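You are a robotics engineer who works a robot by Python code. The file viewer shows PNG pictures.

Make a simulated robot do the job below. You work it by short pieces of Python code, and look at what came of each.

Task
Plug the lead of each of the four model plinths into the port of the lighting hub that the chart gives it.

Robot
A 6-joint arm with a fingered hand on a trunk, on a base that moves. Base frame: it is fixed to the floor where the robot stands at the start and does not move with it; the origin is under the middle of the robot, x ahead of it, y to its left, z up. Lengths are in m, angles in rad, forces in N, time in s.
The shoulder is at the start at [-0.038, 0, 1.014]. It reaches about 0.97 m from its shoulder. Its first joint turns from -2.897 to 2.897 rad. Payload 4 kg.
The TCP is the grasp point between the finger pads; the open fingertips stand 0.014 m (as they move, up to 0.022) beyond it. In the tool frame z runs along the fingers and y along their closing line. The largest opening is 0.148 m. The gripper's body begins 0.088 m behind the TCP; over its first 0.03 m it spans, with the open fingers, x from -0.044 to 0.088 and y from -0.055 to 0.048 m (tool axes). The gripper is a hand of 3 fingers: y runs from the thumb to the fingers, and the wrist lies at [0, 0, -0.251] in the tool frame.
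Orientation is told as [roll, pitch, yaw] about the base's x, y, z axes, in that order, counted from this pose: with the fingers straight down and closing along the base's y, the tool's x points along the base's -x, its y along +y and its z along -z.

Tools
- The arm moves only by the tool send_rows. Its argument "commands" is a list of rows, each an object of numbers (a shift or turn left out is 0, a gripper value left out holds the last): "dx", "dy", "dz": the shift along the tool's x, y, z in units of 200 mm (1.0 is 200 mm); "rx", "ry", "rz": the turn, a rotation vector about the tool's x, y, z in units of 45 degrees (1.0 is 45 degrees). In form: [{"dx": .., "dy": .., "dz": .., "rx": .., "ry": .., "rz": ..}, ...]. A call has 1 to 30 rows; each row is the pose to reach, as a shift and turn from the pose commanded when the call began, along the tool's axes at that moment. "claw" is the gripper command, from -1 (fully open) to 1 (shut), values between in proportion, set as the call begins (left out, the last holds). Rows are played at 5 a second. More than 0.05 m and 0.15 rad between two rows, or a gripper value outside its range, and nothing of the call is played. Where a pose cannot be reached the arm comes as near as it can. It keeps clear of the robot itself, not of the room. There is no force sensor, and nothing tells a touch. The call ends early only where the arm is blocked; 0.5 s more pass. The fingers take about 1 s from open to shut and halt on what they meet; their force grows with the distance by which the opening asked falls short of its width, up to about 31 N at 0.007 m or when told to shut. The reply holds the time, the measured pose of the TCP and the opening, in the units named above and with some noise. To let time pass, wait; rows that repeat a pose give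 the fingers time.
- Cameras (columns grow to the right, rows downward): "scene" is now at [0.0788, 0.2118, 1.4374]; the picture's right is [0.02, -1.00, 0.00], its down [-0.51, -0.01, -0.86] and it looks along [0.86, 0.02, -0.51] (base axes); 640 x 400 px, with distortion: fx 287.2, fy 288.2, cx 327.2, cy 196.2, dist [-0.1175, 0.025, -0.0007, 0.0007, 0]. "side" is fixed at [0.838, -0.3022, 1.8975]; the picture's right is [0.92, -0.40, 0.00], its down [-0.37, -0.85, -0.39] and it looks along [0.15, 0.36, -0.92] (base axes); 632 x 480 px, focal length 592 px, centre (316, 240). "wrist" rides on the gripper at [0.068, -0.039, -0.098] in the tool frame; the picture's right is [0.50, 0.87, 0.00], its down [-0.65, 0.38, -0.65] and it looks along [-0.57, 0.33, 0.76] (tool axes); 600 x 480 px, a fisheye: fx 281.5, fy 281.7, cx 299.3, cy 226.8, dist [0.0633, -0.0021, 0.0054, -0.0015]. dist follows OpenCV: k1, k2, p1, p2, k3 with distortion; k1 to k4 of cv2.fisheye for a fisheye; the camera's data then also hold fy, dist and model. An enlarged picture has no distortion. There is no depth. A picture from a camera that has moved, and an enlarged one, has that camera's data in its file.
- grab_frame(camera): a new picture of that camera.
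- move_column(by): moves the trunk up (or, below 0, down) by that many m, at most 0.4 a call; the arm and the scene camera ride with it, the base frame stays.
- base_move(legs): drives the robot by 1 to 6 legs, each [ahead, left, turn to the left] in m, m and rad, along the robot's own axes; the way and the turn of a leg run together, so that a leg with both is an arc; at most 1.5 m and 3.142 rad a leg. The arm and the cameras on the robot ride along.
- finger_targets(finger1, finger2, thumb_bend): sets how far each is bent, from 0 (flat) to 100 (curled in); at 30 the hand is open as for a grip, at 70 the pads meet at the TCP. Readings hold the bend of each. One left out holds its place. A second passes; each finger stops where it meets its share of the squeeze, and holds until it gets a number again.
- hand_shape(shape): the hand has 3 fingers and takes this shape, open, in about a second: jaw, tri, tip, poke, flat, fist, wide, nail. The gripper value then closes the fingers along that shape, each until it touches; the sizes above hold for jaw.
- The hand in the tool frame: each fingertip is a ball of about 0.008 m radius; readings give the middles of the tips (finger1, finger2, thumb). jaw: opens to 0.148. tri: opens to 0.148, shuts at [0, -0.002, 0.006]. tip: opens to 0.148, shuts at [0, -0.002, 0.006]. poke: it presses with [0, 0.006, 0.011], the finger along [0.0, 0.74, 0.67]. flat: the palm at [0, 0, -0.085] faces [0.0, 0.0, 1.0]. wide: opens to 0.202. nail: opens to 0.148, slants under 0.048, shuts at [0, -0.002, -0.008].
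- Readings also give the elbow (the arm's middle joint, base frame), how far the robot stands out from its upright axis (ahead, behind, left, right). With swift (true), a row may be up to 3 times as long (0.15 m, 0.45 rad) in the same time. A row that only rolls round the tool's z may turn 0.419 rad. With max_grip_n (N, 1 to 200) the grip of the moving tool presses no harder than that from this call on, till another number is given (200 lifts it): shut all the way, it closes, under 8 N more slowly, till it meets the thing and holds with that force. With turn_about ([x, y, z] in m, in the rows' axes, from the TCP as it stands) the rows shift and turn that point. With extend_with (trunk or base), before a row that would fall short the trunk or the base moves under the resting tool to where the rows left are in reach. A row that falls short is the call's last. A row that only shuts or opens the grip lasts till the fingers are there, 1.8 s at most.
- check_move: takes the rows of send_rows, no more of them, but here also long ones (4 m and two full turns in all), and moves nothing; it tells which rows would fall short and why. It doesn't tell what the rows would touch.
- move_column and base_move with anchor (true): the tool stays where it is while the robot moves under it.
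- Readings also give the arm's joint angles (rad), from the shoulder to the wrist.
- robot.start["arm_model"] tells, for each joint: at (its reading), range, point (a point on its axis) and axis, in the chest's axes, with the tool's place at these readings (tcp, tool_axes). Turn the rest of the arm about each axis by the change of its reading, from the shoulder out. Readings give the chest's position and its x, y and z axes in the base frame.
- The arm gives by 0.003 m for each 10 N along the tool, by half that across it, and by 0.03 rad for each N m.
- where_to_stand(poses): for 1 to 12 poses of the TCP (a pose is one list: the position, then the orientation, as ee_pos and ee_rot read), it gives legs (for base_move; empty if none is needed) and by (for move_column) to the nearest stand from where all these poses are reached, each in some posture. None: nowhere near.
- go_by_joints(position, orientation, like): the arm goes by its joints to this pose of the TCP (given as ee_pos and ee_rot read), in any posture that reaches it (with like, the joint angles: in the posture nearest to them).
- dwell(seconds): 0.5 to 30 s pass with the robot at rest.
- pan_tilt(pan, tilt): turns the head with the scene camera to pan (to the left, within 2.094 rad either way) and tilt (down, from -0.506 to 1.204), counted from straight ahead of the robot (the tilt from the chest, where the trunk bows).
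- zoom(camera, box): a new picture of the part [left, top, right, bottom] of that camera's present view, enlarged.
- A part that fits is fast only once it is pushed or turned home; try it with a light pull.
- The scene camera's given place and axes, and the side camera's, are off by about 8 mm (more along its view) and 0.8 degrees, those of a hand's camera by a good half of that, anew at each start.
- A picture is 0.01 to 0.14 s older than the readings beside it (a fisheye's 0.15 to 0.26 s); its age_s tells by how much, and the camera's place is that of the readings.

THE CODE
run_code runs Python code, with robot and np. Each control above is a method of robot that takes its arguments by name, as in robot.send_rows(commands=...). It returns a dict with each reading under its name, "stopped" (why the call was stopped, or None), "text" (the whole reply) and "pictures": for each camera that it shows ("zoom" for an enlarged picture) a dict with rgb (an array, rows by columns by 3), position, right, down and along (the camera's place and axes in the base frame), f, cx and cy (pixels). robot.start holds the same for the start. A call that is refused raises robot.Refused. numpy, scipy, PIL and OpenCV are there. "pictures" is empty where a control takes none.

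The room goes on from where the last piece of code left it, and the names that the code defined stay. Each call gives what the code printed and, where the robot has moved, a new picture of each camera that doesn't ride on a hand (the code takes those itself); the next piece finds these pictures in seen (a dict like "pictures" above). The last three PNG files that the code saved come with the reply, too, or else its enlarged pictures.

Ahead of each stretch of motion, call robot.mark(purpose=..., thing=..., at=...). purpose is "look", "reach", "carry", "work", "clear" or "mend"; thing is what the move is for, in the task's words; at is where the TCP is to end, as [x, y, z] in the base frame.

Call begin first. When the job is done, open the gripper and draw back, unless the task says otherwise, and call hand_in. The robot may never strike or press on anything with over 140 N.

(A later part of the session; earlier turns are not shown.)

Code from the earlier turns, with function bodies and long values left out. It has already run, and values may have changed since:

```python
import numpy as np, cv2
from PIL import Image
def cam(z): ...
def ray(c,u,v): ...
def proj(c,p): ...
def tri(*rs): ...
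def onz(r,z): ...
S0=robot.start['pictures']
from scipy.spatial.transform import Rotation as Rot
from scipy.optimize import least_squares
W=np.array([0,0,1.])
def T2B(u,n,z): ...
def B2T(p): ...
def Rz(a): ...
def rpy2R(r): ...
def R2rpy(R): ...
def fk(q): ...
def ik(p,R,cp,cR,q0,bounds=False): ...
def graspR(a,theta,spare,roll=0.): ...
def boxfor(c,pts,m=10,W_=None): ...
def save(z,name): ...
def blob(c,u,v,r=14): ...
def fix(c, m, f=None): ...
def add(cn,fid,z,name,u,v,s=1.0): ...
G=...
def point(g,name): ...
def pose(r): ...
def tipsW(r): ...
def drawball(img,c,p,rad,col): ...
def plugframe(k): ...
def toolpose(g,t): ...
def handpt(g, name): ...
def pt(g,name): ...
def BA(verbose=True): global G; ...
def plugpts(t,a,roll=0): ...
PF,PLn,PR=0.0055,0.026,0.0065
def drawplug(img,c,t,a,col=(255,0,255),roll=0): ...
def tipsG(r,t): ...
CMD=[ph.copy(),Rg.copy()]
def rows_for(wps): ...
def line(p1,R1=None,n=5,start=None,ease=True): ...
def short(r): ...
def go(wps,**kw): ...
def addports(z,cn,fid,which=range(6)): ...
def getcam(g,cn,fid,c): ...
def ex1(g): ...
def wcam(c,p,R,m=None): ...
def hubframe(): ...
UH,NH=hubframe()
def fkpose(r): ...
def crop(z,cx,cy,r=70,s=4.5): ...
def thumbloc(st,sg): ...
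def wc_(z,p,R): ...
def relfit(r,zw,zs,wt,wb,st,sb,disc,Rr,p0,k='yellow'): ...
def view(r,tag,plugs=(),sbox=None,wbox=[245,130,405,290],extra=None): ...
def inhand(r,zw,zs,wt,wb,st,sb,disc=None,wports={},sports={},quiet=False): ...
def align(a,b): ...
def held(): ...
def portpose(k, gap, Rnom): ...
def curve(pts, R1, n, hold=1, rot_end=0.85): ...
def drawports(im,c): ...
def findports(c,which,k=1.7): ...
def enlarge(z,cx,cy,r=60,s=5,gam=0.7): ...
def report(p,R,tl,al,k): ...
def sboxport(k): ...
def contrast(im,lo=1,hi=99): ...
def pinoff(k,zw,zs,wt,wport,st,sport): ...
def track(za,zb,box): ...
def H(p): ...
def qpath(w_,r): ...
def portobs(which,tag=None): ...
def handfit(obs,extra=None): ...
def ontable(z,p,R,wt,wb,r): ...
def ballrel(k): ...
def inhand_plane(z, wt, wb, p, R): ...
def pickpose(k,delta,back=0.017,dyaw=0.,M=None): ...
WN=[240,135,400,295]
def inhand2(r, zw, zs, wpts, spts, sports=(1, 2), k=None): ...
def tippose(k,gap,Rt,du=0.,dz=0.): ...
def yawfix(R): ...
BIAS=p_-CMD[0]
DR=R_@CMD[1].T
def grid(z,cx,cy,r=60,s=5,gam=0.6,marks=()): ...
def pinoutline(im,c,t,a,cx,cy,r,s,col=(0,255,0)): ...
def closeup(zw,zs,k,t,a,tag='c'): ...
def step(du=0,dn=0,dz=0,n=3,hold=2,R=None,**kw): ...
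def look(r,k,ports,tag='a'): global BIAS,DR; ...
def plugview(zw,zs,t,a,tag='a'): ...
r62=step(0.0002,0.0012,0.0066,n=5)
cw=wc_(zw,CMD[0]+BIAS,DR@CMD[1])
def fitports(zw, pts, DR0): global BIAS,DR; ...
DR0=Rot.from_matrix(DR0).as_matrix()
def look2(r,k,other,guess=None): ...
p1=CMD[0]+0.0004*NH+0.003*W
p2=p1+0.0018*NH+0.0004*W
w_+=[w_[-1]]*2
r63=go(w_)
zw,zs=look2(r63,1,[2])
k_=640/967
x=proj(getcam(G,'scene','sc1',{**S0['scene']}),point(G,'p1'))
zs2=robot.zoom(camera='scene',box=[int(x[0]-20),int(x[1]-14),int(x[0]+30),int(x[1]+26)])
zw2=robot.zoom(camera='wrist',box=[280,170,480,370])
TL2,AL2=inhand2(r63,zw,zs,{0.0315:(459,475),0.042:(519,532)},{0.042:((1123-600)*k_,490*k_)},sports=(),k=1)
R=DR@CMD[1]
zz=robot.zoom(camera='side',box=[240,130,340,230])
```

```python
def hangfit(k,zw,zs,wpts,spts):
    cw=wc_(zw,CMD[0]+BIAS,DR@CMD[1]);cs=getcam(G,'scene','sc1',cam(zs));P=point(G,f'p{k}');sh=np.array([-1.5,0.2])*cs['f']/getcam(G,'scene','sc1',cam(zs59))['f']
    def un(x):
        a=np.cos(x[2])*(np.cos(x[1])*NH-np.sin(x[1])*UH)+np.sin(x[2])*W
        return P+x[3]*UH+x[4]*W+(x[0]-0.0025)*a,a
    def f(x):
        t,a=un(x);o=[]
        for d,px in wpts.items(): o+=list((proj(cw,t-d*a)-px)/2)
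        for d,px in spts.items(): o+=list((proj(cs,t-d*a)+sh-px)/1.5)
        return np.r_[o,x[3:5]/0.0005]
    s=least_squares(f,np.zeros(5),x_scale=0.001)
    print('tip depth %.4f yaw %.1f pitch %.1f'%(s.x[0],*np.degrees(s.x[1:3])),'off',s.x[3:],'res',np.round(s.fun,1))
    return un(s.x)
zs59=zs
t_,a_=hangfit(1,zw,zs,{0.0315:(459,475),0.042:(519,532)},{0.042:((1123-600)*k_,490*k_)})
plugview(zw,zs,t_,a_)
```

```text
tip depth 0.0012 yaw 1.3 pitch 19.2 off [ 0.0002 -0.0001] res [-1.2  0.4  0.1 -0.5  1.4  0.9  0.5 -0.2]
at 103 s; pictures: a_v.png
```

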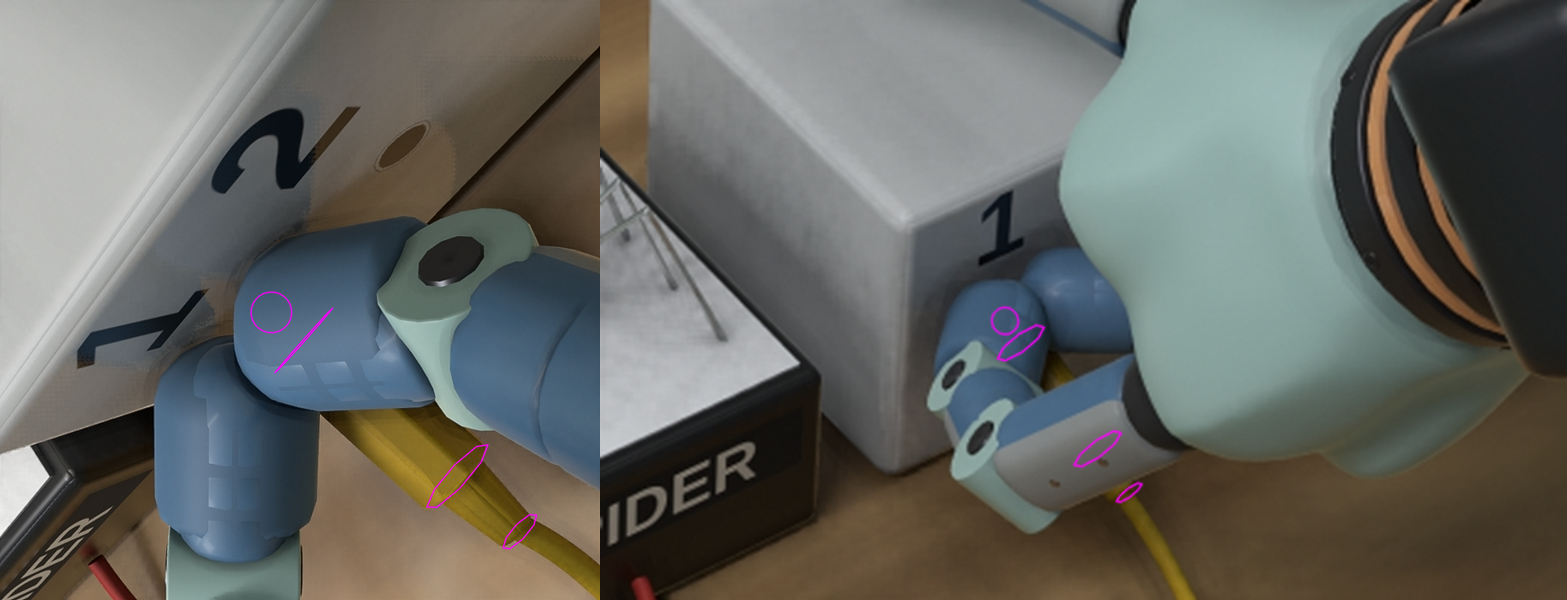

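```python
robot.mark(purpose='mend',thing='plug of the Wasp lead (yellow), slipped from the pinch at port 1',at=[float(x) for x in CMD[0]-0.022*NH-0.011*W])
p1=CMD[0]-0.004*NH+0.002*W;p2=CMD[0]-0.022*NH+0.002*W
r64=go(curve([p1,p2],CMD[1],4,hold=0),max_grip_n=24)
r65=robot.finger_targets(finger1=62,finger2=62);short(r65)
zw,zs=look2(r65,1,[2,3])
plugview(zw,zs,t_,a_)
```

```text
t 104.3 stop None ee-cmd [-0.0018  0.0006  0.0002] rot [-0.0024 -0.0009 -0.0011] bend [72.0, 72.0, 31.0] tips [[0.007, 0.0051, -0.0015], [-0.0057, 0.0042, -0.0009]] q [-0.035, 0.695, 0.0, 1.4, 1.243, 0.459, 1.45]
t 105.2 stop None ee-cmd [-0.0017  0.001   0.0002] rot [-0.0024 -0.0009  0.0009] bend [62.0, 62.0, 30.0] tips [[0.0194, 0.0116, 0.0065], [-0.0198, 0.0112, 0.006]] q [-0.035, 0.695, 0.0, 1.398, 1.239, 0.459, 1.454]
ball [ 0.0191 -0.027   0.0012]
ball [-0.02   -0.0297  0.0017]
at 105 s; pictures: scene, side, a_v.png
```

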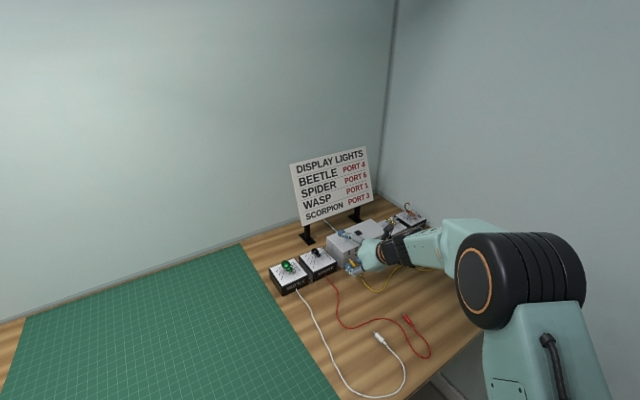

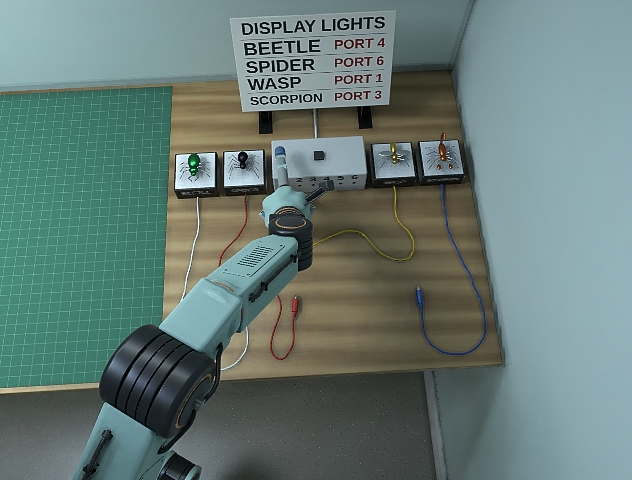

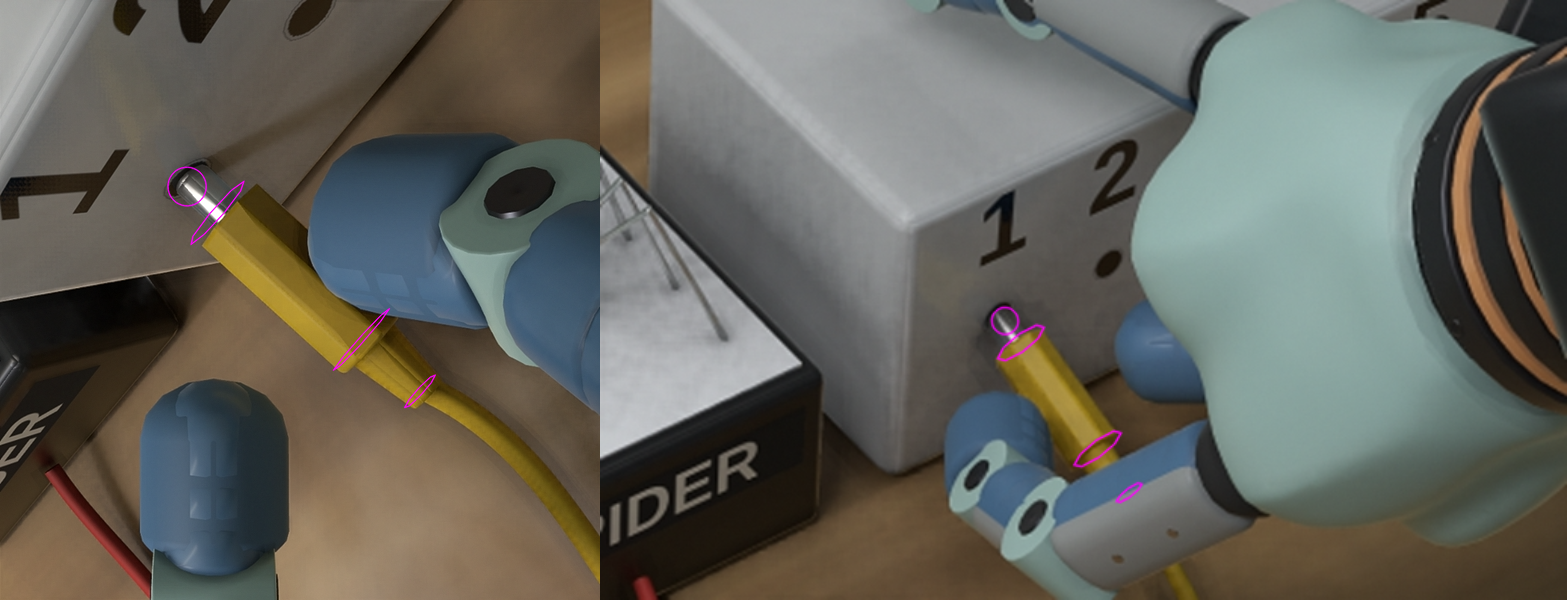

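```python
DR=DR0.copy()
ob=portobs([2,3,4],'a');p_,R_=handfit(ob);BIAS=p_-CMD[0];DR=R_@CMD[1].T
t_,a_=hangfit(1,zw,zs,{-0.0013:(187,180),0.0055:(231,215),0.0315:(369,344),0.042:(427,396)},{-0.0013:(263.8,210.3),0.0315:((1095-600)*k_,447*k_)})
plugview(zw,zs,t_,a_)
R=DR@CMD[1];MJ=np.array([0,0.0072,0.0065])
def pinchrel(t,a,M):
    sd=np.cross(a,W);sd/=np.linalg.norm(sd);up=np.cross(sd,a);d=CMD[0]+BIAS+DR@CMD[1]@M-(t-PF*a)
    print('pinch: right %.4f fwd %.4f up %.4f'%(d@sd,d@a,d@up))
pinchrel(t_,a_,MJ)
for t in r65['fingertips'][:2]: pinchrel(t_,a_,np.array(t))
print('tool x in hub frame',R[:,0]@np.c_[UH,NH,W])
```

```text
hand shift (u,n,z) [-0.0011  0.0006  0.0006] +- [0.0001 0.0002 0.0002] rot [-0.0003 -0.0009  0.0011] res [ 0.3 -0.1 -0.2  0.4 -0.1 -0.3]
tip depth 0.0008 yaw 1.1 pitch 17.7 off [-0. -0.] res [ 1.5  0.3 -2.1 -0.5  0.1 -0.2  0.3  0.4 -0.  -0.3  0.3  0.6 -0.1 -0.1]
pinch: right -0.0020 fwd -0.0148 up 0.0122
pinch: right 0.0175 fwd -0.0177 up 0.0099
pinch: right -0.0216 fwd -0.0195 up 0.0109
tool x in hub frame [0.9976 0.0691 0.0045]
at 105 s; pictures: a_p.png, a_v.png
```

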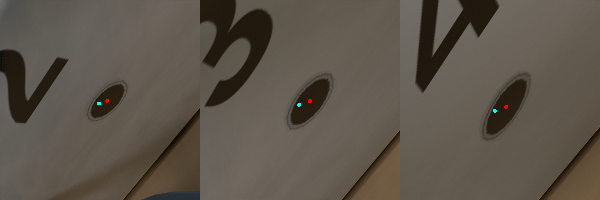

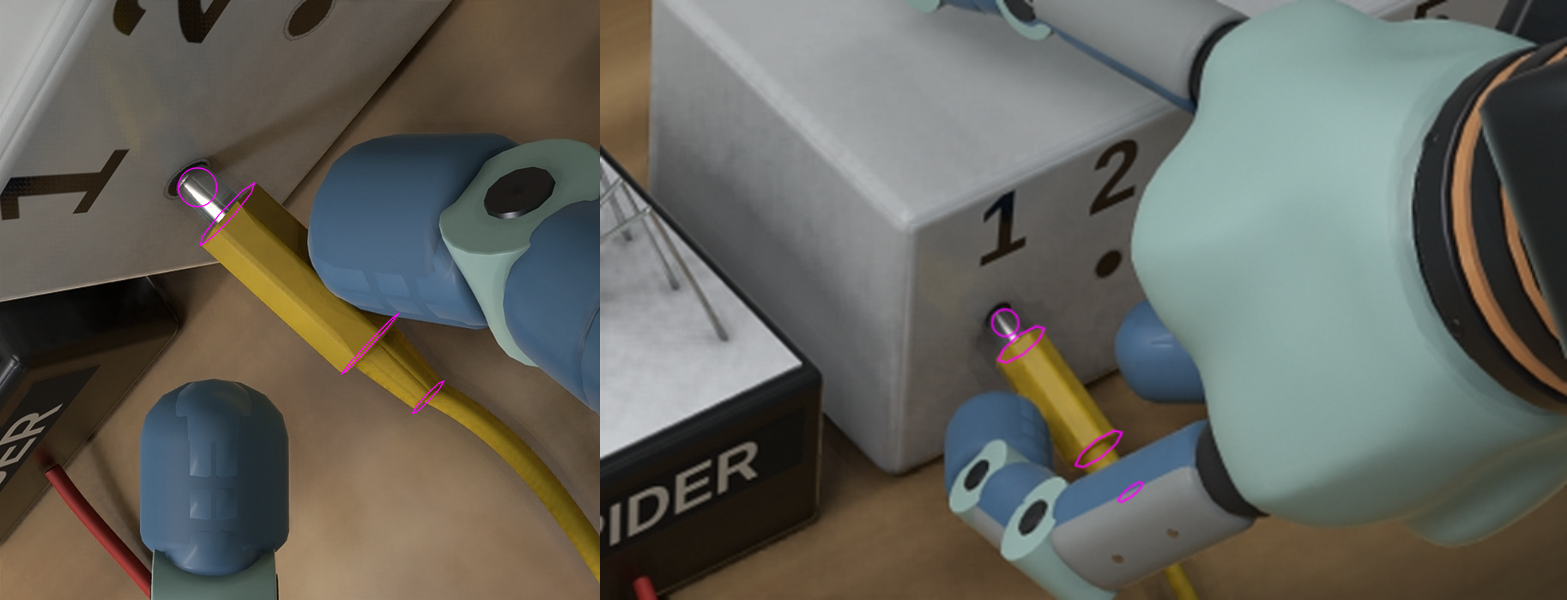

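```python
def pinchpose(t,a,back,delta,Rt,M):
    sd=np.cross(a,W);sd/=np.linalg.norm(sd);up=np.cross(sd,a)
    return t-(PF+back)*a+delta*up-Rt@M-BIAS,DR.T@Rt
Rt=Rz(-0.06)@DR@CMD[1]
pp,Rp=pinchpose(t_,a_,0.020,-0.0003,Rt,MJ)
robot.mark(purpose='reach',thing='plug of the Wasp lead (yellow), propped at port 1',at=[float(x) for x in pp])
w_=line(pp,Rp,4);r66=go(w_+[w_[-1]]*2)
ob=portobs([2,3,4]);p_,R_=handfit(ob);BIAS=p_-CMD[0];DR=R_@CMD[1].T
zw,zs=view(r66,'a',plugs=[(t_,a_)],wbox=WN,sbox=sboxport(1),extra=drawports)
pinchrel(t_,a_,MJ)
for t in r66['fingertips'][:2]: pinchrel(t_,a_,np.array(t))
print('thumb',H(CMD[0]+BIAS+DR@CMD[1]@np.array(r66['fingertips'][2])))
```

```text
t 106.5 stop None ee-cmd [ 0.0011 -0.0013 -0.0004] rot [-0.0016  0.0024  0.0009] bend [62.0, 62.0, 31.0] tips [[0.0194, 0.0116, 0.0065], [-0.0198, 0.0112, 0.006]] q [-0.044, 0.707, 0.0, 1.428, 1.34, 0.4, 1.391]
hand shift (u,n,z) [ 0.0011 -0.0002 -0.0015] +- [0.0001 0.0002 0.0002] rot [ 0.      0.0001 -0.001 ] res [-0.1 -0.5  0.   0.6  0.1 -0.2]
pinch: right 0.0011 fwd -0.0207 up -0.0016
pinch: right 0.0205 fwd -0.0247 up -0.0036
pinch: right -0.0187 fwd -0.0242 up -0.0033
thumb [-0.0702  0.0364  0.8916]
at 107 s; pictures: scene, side, a_w.png, a_s.png
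```

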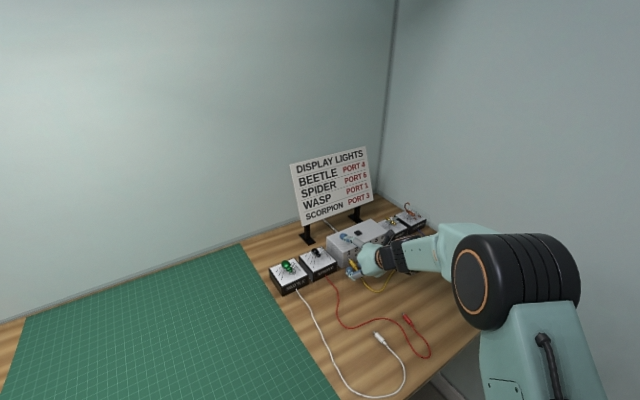

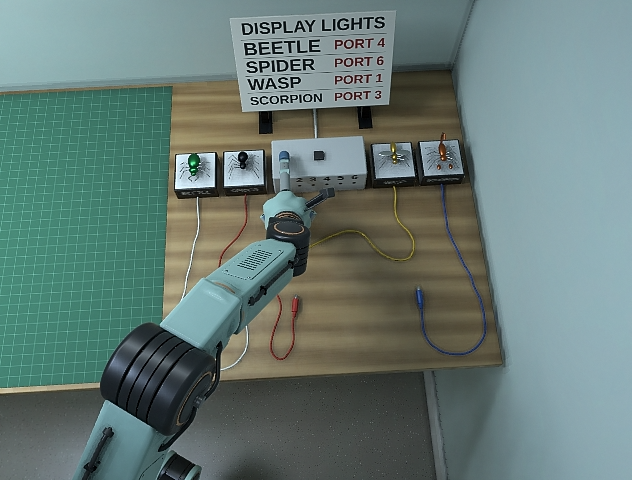

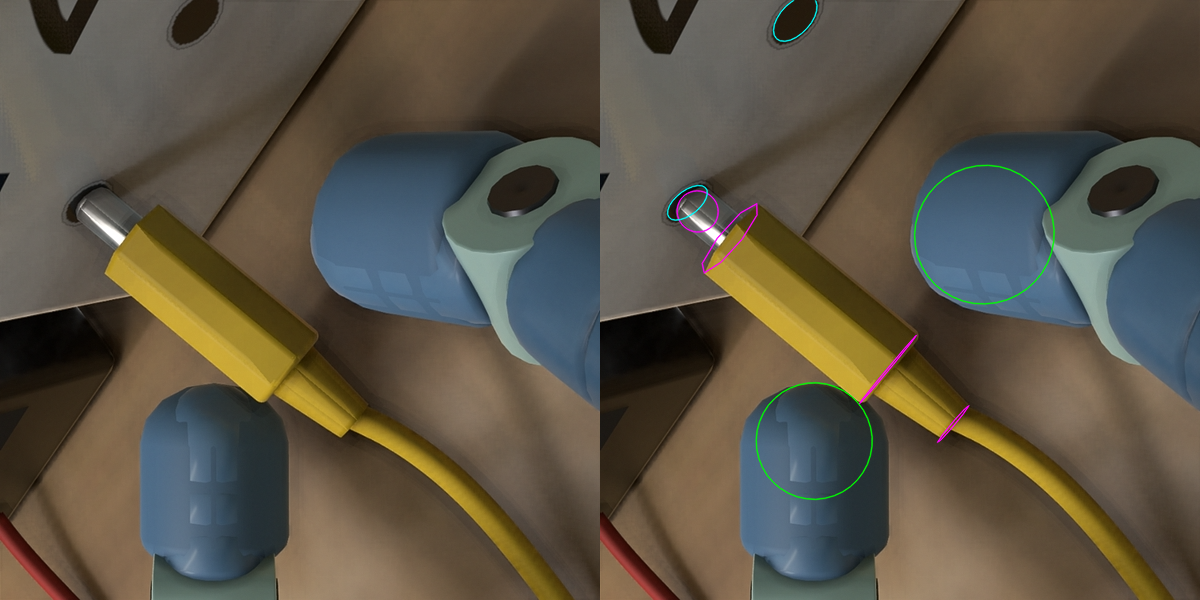

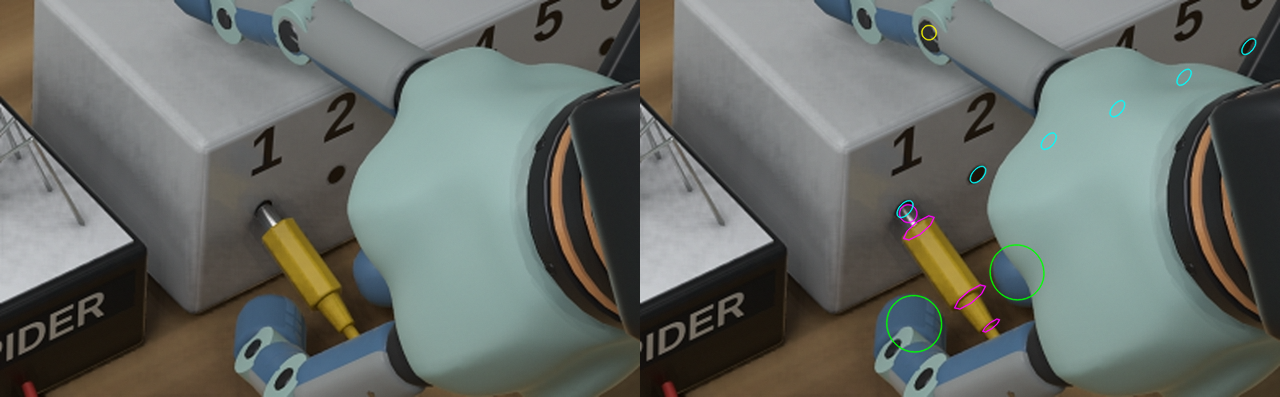

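```python
r67=robot.finger_targets(finger1=70,finger2=70);short(r67)
ob=portobs([2,3,4]);p_,R_=handfit(ob);BIAS=p_-CMD[0];DR=R_@CMD[1].T
zw,zs=view(r67,'a',plugs=[(t_,a_)],wbox=WN,sbox=sboxport(1),extra=drawports)
for t in r67['fingertips'][:2]: pinchrel(t_,a_,np.array(t))
```

```text
t 107.8 stop None ee-cmd [ 0.0006 -0.0028 -0.0005] rot [-0.0041  0.0043  0.0019] bend [67.0, 66.0, 31.0] tips [[0.0102, 0.0049, 0.0074], [-0.0116, 0.0049, 0.0089]] q [-0.042, 0.705, 0.0, 1.431, 1.34, 0.4, 1.391]
hand shift (u,n,z) [ 0.0006 -0.0019 -0.0005] +- [0.0001 0.0002 0.0002] rot [-0.0002 -0.0004 -0.0005] res [ 0.  -0.5  0.   0.7 -0.  -0.3]
pinch: right 0.0119 fwd -0.0202 up -0.0011
pinch: right -0.0099 fwd -0.0193 up -0.0026
at 108 s; pictures: scene, side, a_w.png, a_s.png
```

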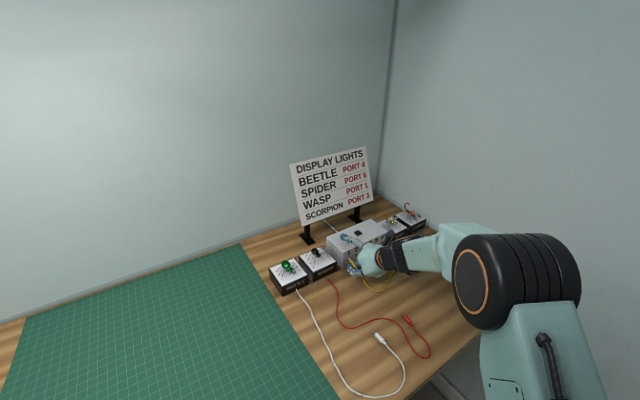

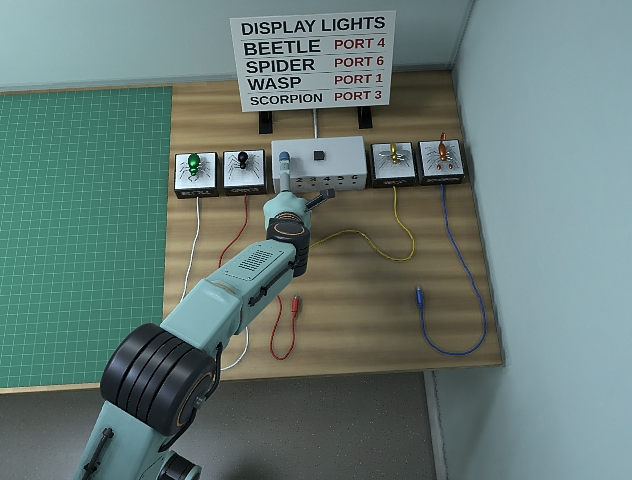

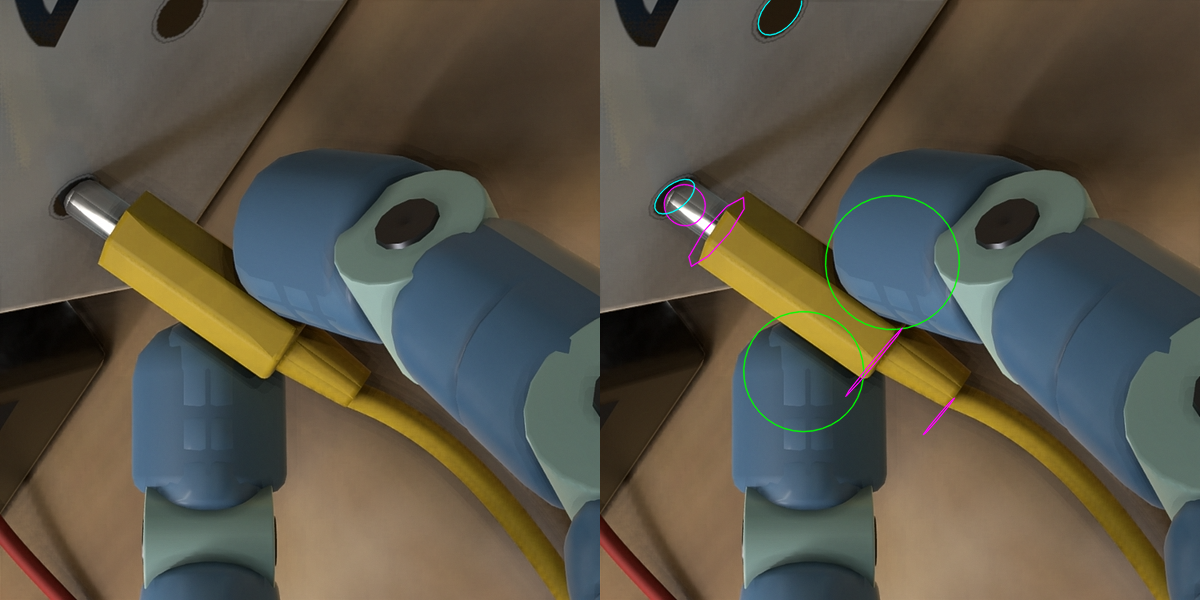

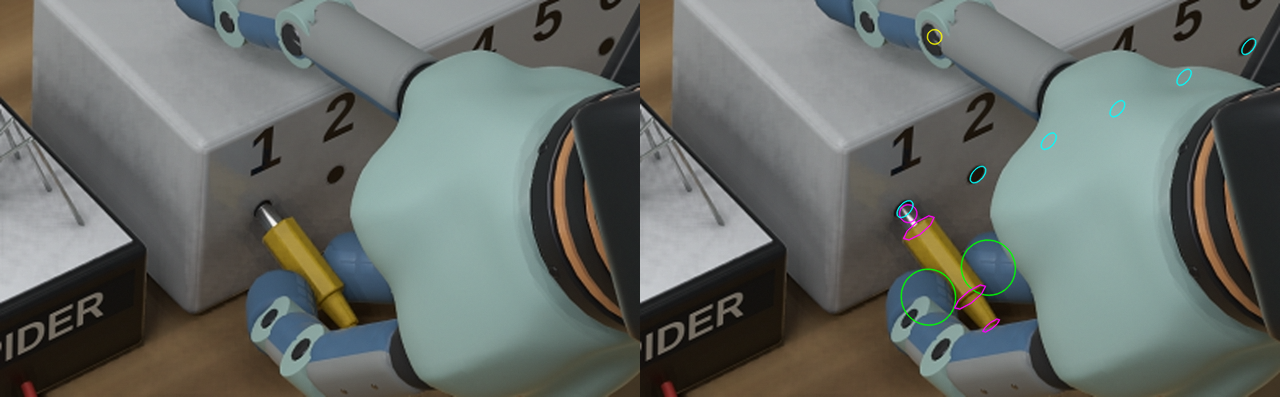

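```python
t_,a_=hangfit(1,zw,zs,{-0.0013:(81,197),0.0055:(125,229),0.0315:(288,348),0.042:(358,389)},{-0.0013:(263.5,210.3),0.0315:(330,296),0.042:(349,324)})
plugview(zw,zs,t_,a_)
R=DR@CMD[1];M=np.mean(r67['fingertips'][:2],0);pinchrel(t_,a_,M)
c_=t_-(PF+0.0198)*a_;print('axis point at pinch',H(c_)-[-0.07,0,0.8328])
```

```text
tip depth 0.0009 yaw 4.5 pitch 21.2 off [ 0.0001 -0.0004] res [-0.9  0.1 -1.5 -0.8  0.1 -1.9 -0.6  1.6  0.2  0.3  0.5  1.6  2.5  2.
  0.1 -0.9]
pinch: right -0.0006 fwd -0.0197 up 0.0002
axis point at pinch [ 0.002  -0.025  -0.0102]
at 108 s; pictures: a_v.png
```

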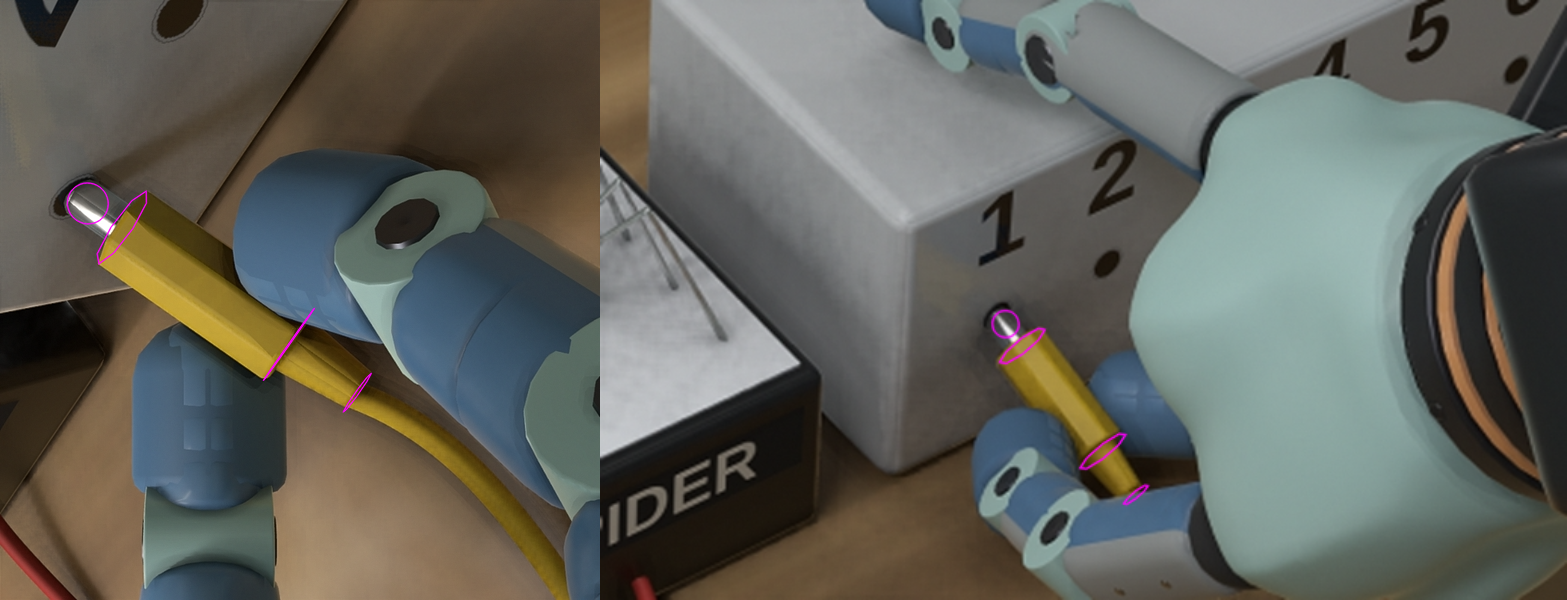

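```python
R=DR@CMD[1];p=CMD[0]+BIAS
Rt=Rz(np.radians(-2))@Rot.from_rotvec(-UH*np.radians(6)).as_matrix()@R
pin=p+R@M
tgt=pin-0.0015*UH+0.0097*W-0.0003*NH
pp,Rp=tgt-Rt@M-BIAS,DR.T@Rt
w_=line(pp,Rp,6)
qpath(w_,r67)
```

```text
[-0.05  0.7   1.42  1.29  0.39  1.45] 0.0 pinch [-0.0681 -0.0397  0.8322] thumb [-0.0686  0.0337  0.888 ]
[-0.05  0.7   1.41  1.21  0.39  1.53] 0.0 pinch [-0.0684 -0.0396  0.8341] thumb [-0.0685  0.0348  0.8886]
[-0.06  0.7   1.4   1.11  0.38  1.64] 0.0 pinch [-0.0688 -0.0395  0.8364] thumb [-0.0683  0.0361  0.8893]
[-0.07  0.7   1.38  1.02  0.39  1.74] 0.0 pinch [-0.0692 -0.0393  0.8387] thumb [-0.0682  0.0373  0.8899]
[-0.07  0.69  1.37  0.93  0.39  1.83] 0.0 pinch [-0.0696 -0.0392  0.8406] thumb [-0.068   0.0383  0.8905]
[-0.07  0.69  1.36  0.88  0.4   1.89] 0.0 pinch [-0.0698 -0.0391  0.842 ] thumb [-0.0679  0.039   0.8908]
at 108 s; pictures: none, as the robot has not moved
```

```python
robot.mark(purpose='work',thing='plug of the Wasp lead (yellow), into port 1',at=[float(x) for x in pp+0.008*NH])
w_=line(pp,Rp,7);r68=go(w_+[w_[-1]]*2)
ob=portobs([2,3,4]);p_,R_=handfit(ob);BIAS=p_-CMD[0];DR=R_@CMD[1].T
zw,zs=view(r68,'a',plugs=[(point(G,'p1')-0.001*NH,NH)],wbox=WN,sbox=sboxport(1),extra=drawports)
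for t in r68['fingertips'][:2]: pinchrel(point(G,'p1')-0.001*NH,NH,np.array(t))
```

```text
t 110.0 stop None ee-cmd [ 0.0005 -0.0018  0.0003] rot [-0.0024 -0.0012 -0.0016] bend [70.0, 64.0, 31.0] tips [[0.0071, 0.006, 0.0056], [-0.0153, 0.0055, 0.0104]] q [-0.073, 0.688, 0.0, 1.367, 0.874, 0.394, 1.894]
hand shift (u,n,z) [-0.0002 -0.0001  0.0009] +- [0.0001 0.0002 0.0003] rot [-0.     -0.0002 -0.0006] res [ 0.1 -0.3 -0.2  0.4  0.1 -0.1]
pinch: right 0.0075 fwd -0.0217 up 0.0019
pinch: right -0.0148 fwd -0.0176 up -0.0015
at 110 s; pictures: scene, side, a_w.png, a_s.png
```

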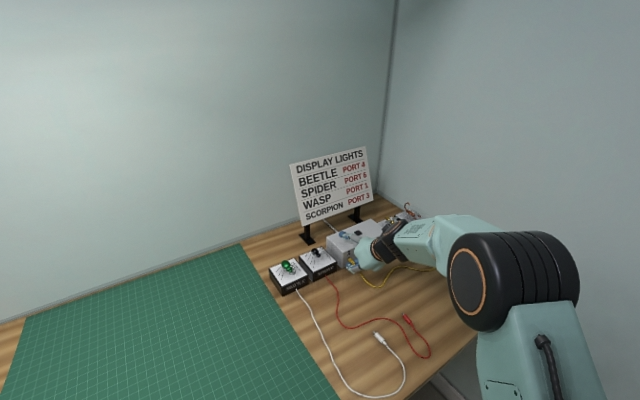

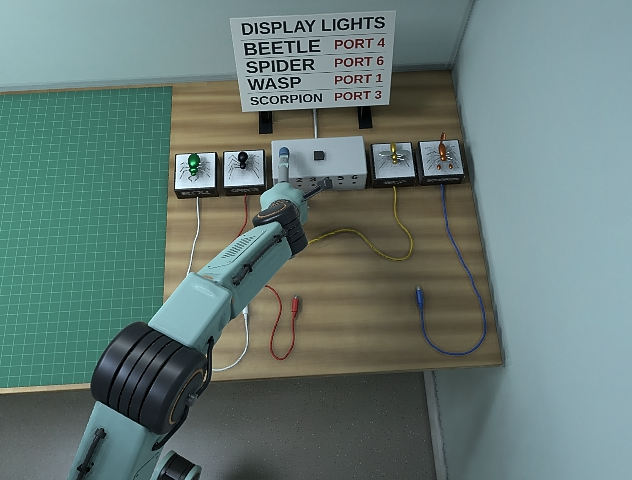

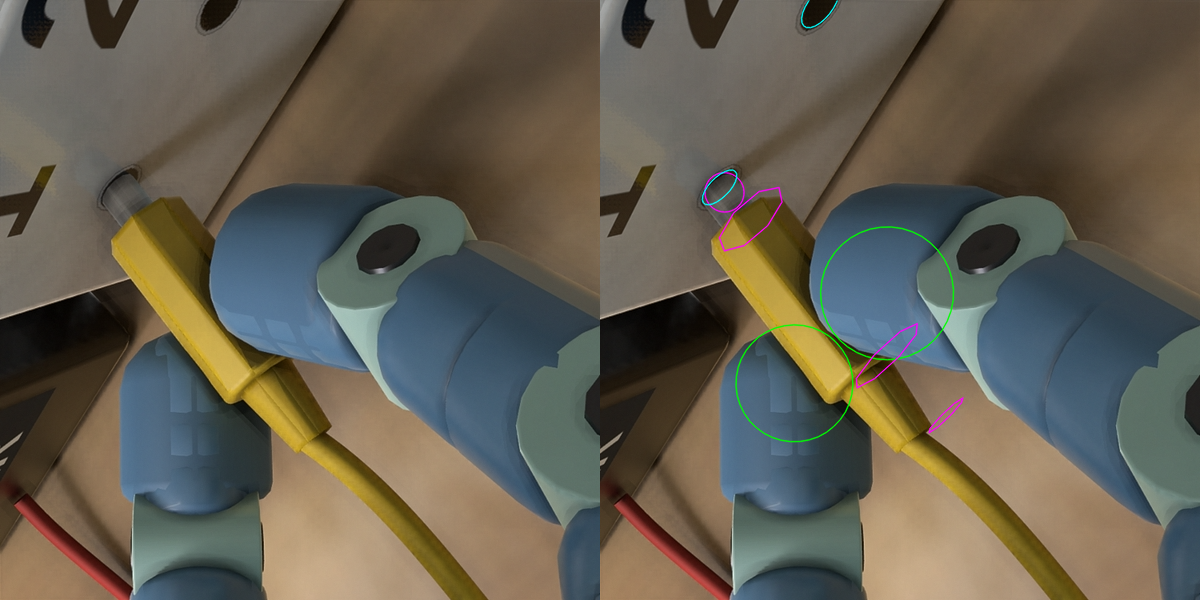

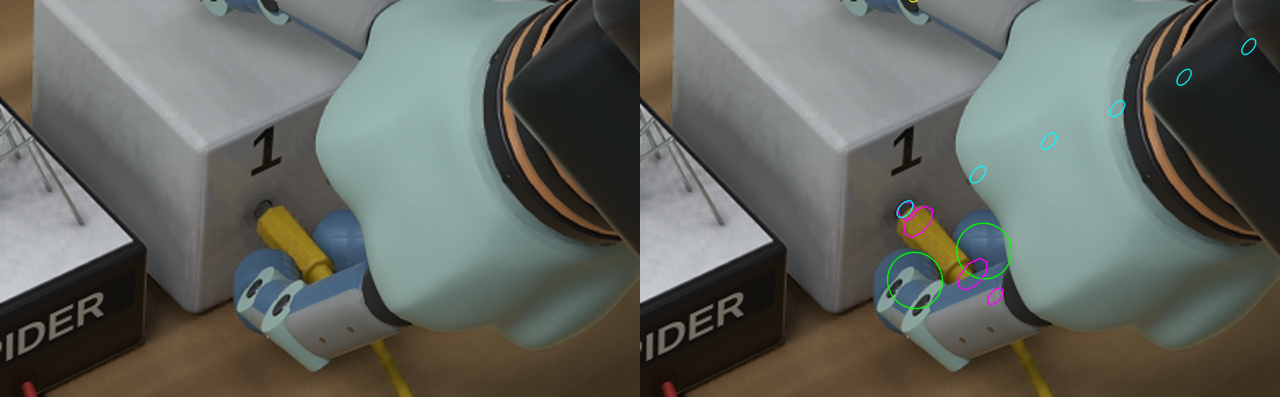

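```python
t_,a_=hangfit(1,zw,zs,{0.0055:(146,231),0.0315:(263,373),0.042:(316,440)},{0.0055:(274,222),0.0315:(317,272)})
closeup(zw,zs,1,t_,a_)
plugview(zw,zs,t_,a_)
for t in r68['fingertips'][:2]: pinchrel(t_,a_,np.array(t))
c_=t_-(PF+0.0198)*a_;print('axis point at pinch',H(c_)-[-0.07,0,0.8328])
```

```text
tip depth 0.0017 yaw -4.9 pitch -2.9 off [-0.0008 -0.0001] res [-0.9 -2.7  0.3  1.3 -0.3  0.4 -1.   0.1  2.6  1.3 -1.6 -0.1]
pred t [120.5202 195.8203] port [119.1978 187.051 ]
pred t [263.9594 211.2857] port [264.5646 208.571 ]
pinch: right 0.0107 fwd -0.0212 up 0.0006
pinch: right -0.0119 fwd -0.0188 up -0.0028
axis point at pinch [-0.0031 -0.026   0.0013]
at 110 s; pictures: c_w.png, c_s.png, a_v.png
```

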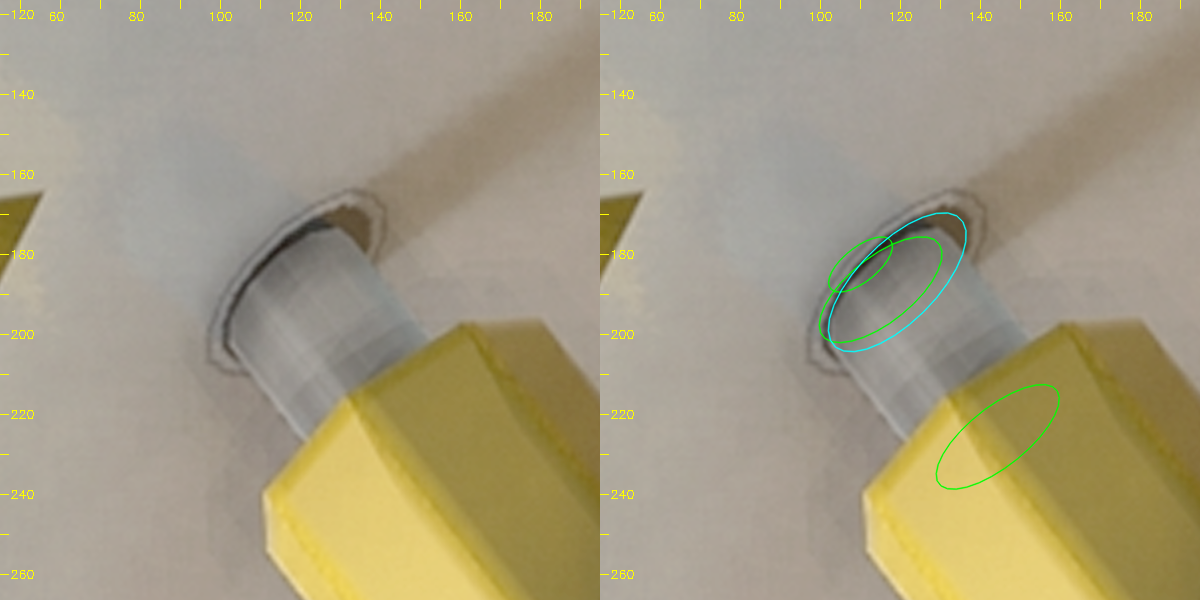

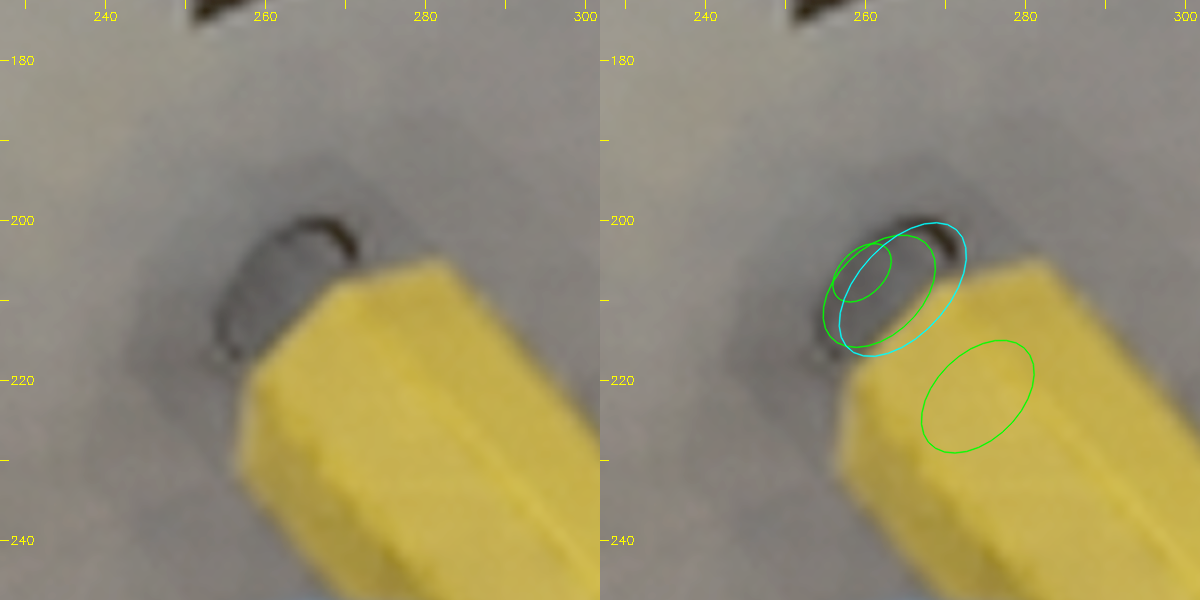

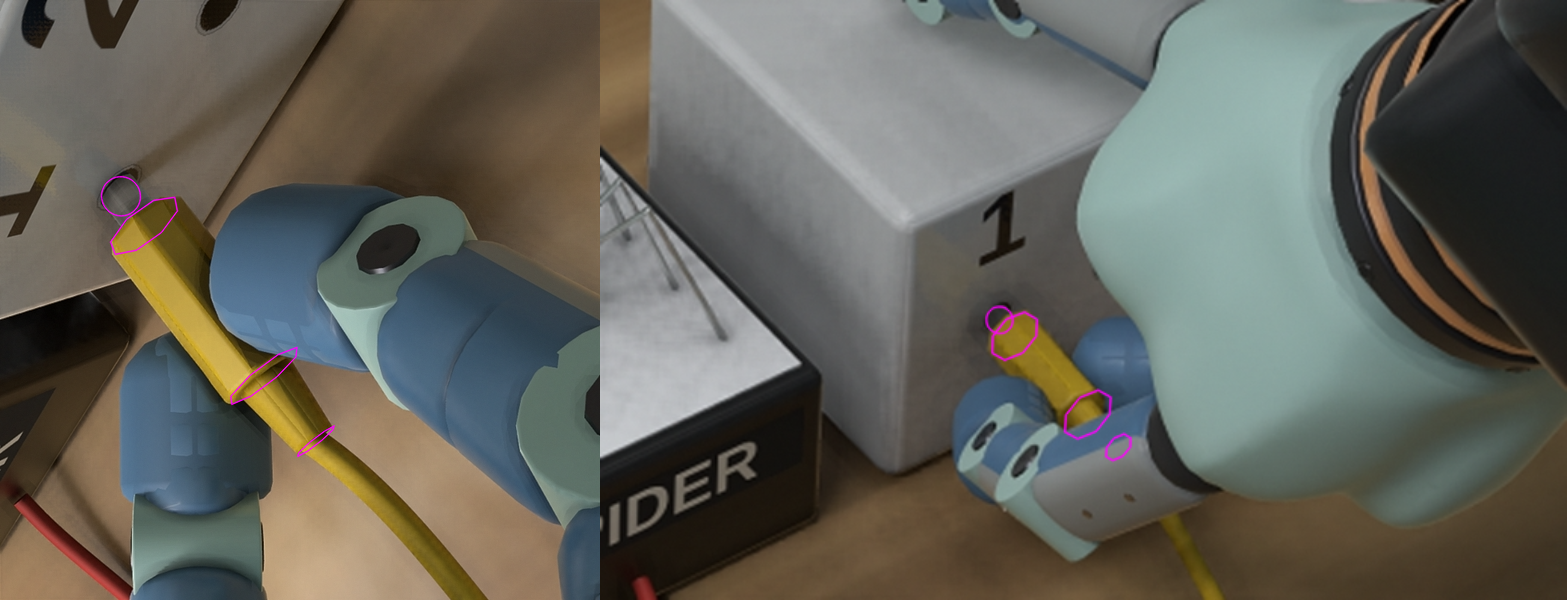

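```python
p1=CMD[0]+0.0024*UH-0.0011*W;p2=p1+0.002*NH
w_=line(p1,n=3,ease=False);w_+=line(p2,n=2,start=w_[-1],ease=False);w_+=[w_[-1]]*2
r69=go(w_)
ob=portobs([2,3,4]);p_,R_=handfit(ob);BIAS=p_-CMD[0];DR=R_@CMD[1].T
zw,zs=view(r69,'a',plugs=[(point(G,'p1')-0.000*NH,NH)],wbox=WN,sbox=sboxport(1),extra=drawports)
for t in r69['fingertips'][:2]: pinchrel(point(G,'p1')-0.001*NH,NH,np.array(t))
```

```text
t 111.5 stop None ee-cmd [-0.0008 -0.0014  0.0016] rot [-0.0024 -0.0012 -0.0016] bend [70.0, 64.0, 31.0] tips [[0.0066, 0.0048, 0.0064], [-0.0143, 0.0065, 0.0099]] q [-0.072, 0.696, 0.0, 1.351, 0.864, 0.4, 1.904]
hand shift (u,n,z) [-0.0005  0.0002  0.0011] +- [0.0001 0.0002 0.0002] rot [-0.0002 -0.0005  0.0001] res [ 0.1 -0.3 -0.1  0.5  0.  -0.2]
pinch: right 0.0090 fwd -0.0181 up 0.0021
pinch: right -0.0119 fwd -0.0166 up -0.0018
at 112 s; pictures: scene, side, a_w.png, a_s.png
```

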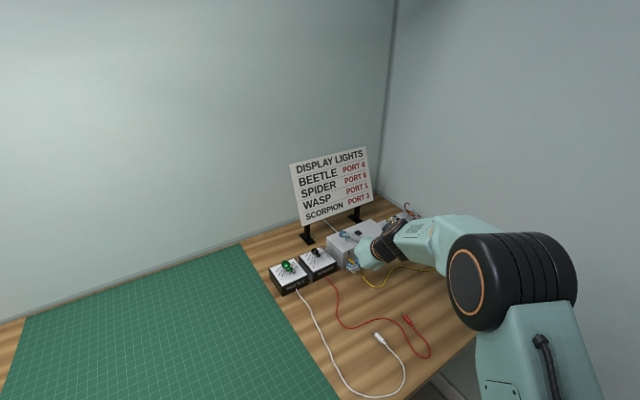

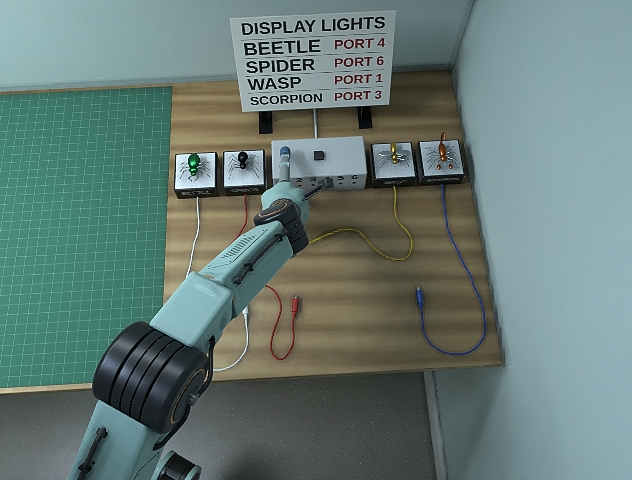

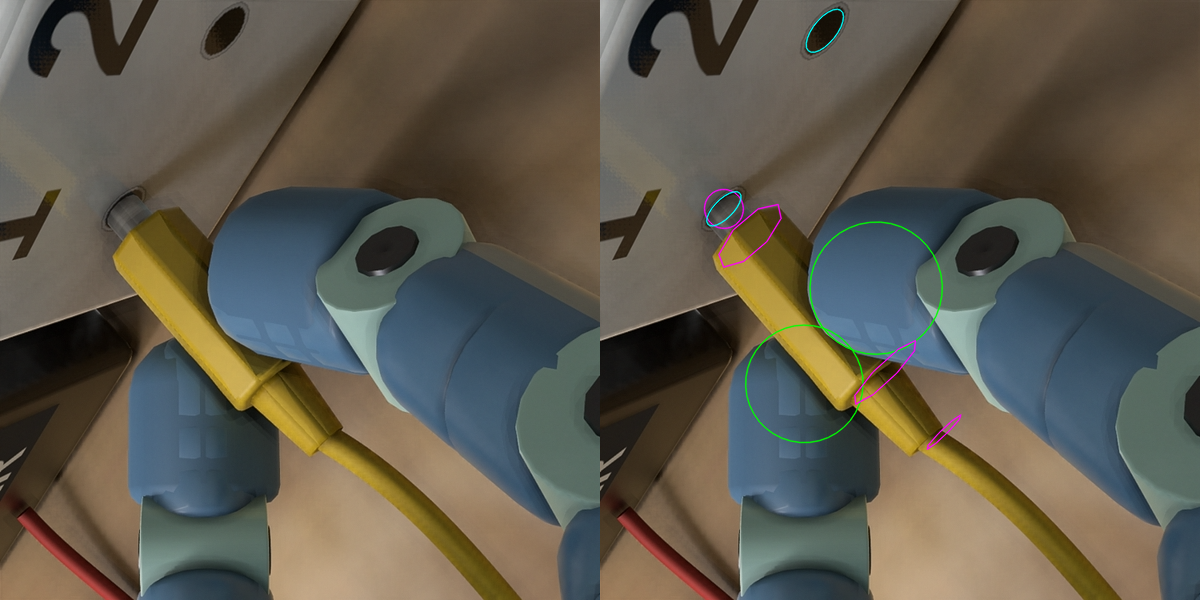

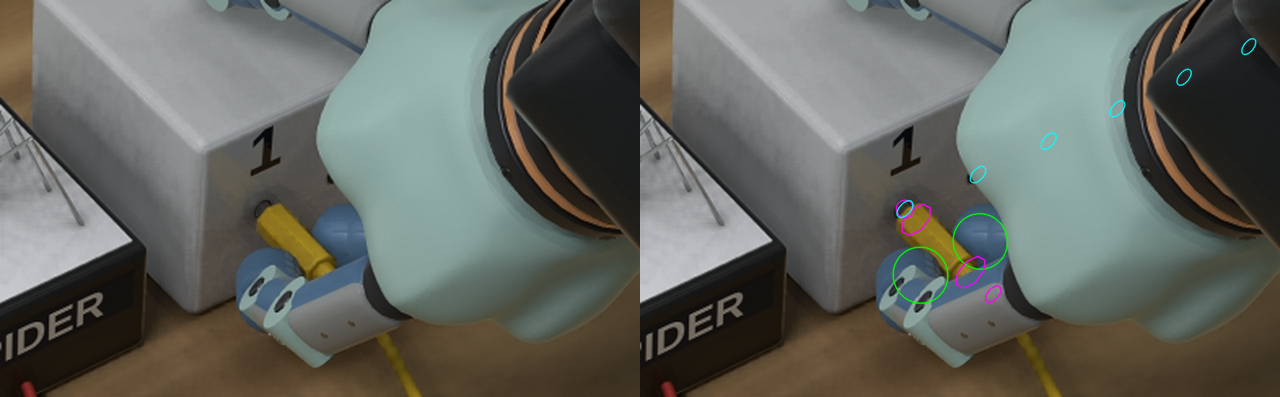

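```python
print('hub corner',track(zs59,zs,(150,110,230,200)),'hub foot',track(zs59,zs,(140,270,215,330)),'digit',track(zs59,zs,(240,120,290,180)),'plinth',track(zs59,zs,(20,280,120,340)),track(zs59,zs,(100,220,160,290)))
s_now=robot.zoom(camera='side',box=[250,120,390,210]);save(s_now,'zz.png')
cs=getcam(G,'side','side',cam(s_now))
for i,v in findports(cs,[4,5,6]).items(): print(i,np.array(v)-proj(cs,point(G,f'p{i}')),'px/mm',np.linalg.norm(proj(cs,point(G,f'p{i}')+0.001*NH)-proj(cs,point(G,f'p{i}'))))
t_,a_=hangfit(1,zw,zs,{0.0055:(148,239),0.0315:(273,378),0.042:(329,441)},{0.0055:(273.5,221),0.0315:(318,270)})
closeup(zw,zs,1,t_,a_)
```

```text
hub corner [0.4319 0.3718] hub foot [ 0.1262 -0.0562] digit [0.1351 0.0128] plinth [0.1604 0.0797] [0.1647 0.0331]
4 [10.1942  8.2254] px/mm 1.951823400913298
5 [ 0.0369 -0.1516] px/mm 1.9512821565551575
6 [ 0.2582 -0.2455] px/mm 1.950930465397338
tip depth 0.0030 yaw -2.9 pitch -1.0 off [-0.0004 -0.0003] res [-0.7 -1.5  0.1  0.7 -0.5  0.3 -1.3 -0.8  2.9  1.8 -0.7 -0.6]
pred t [121.414  207.4512] port [123.4882 208.4562]
pred t [262.5801 208.7322] port [264.5646 208.571 ]
at 112 s; pictures: zz.png, c_w.png, c_s.png
```

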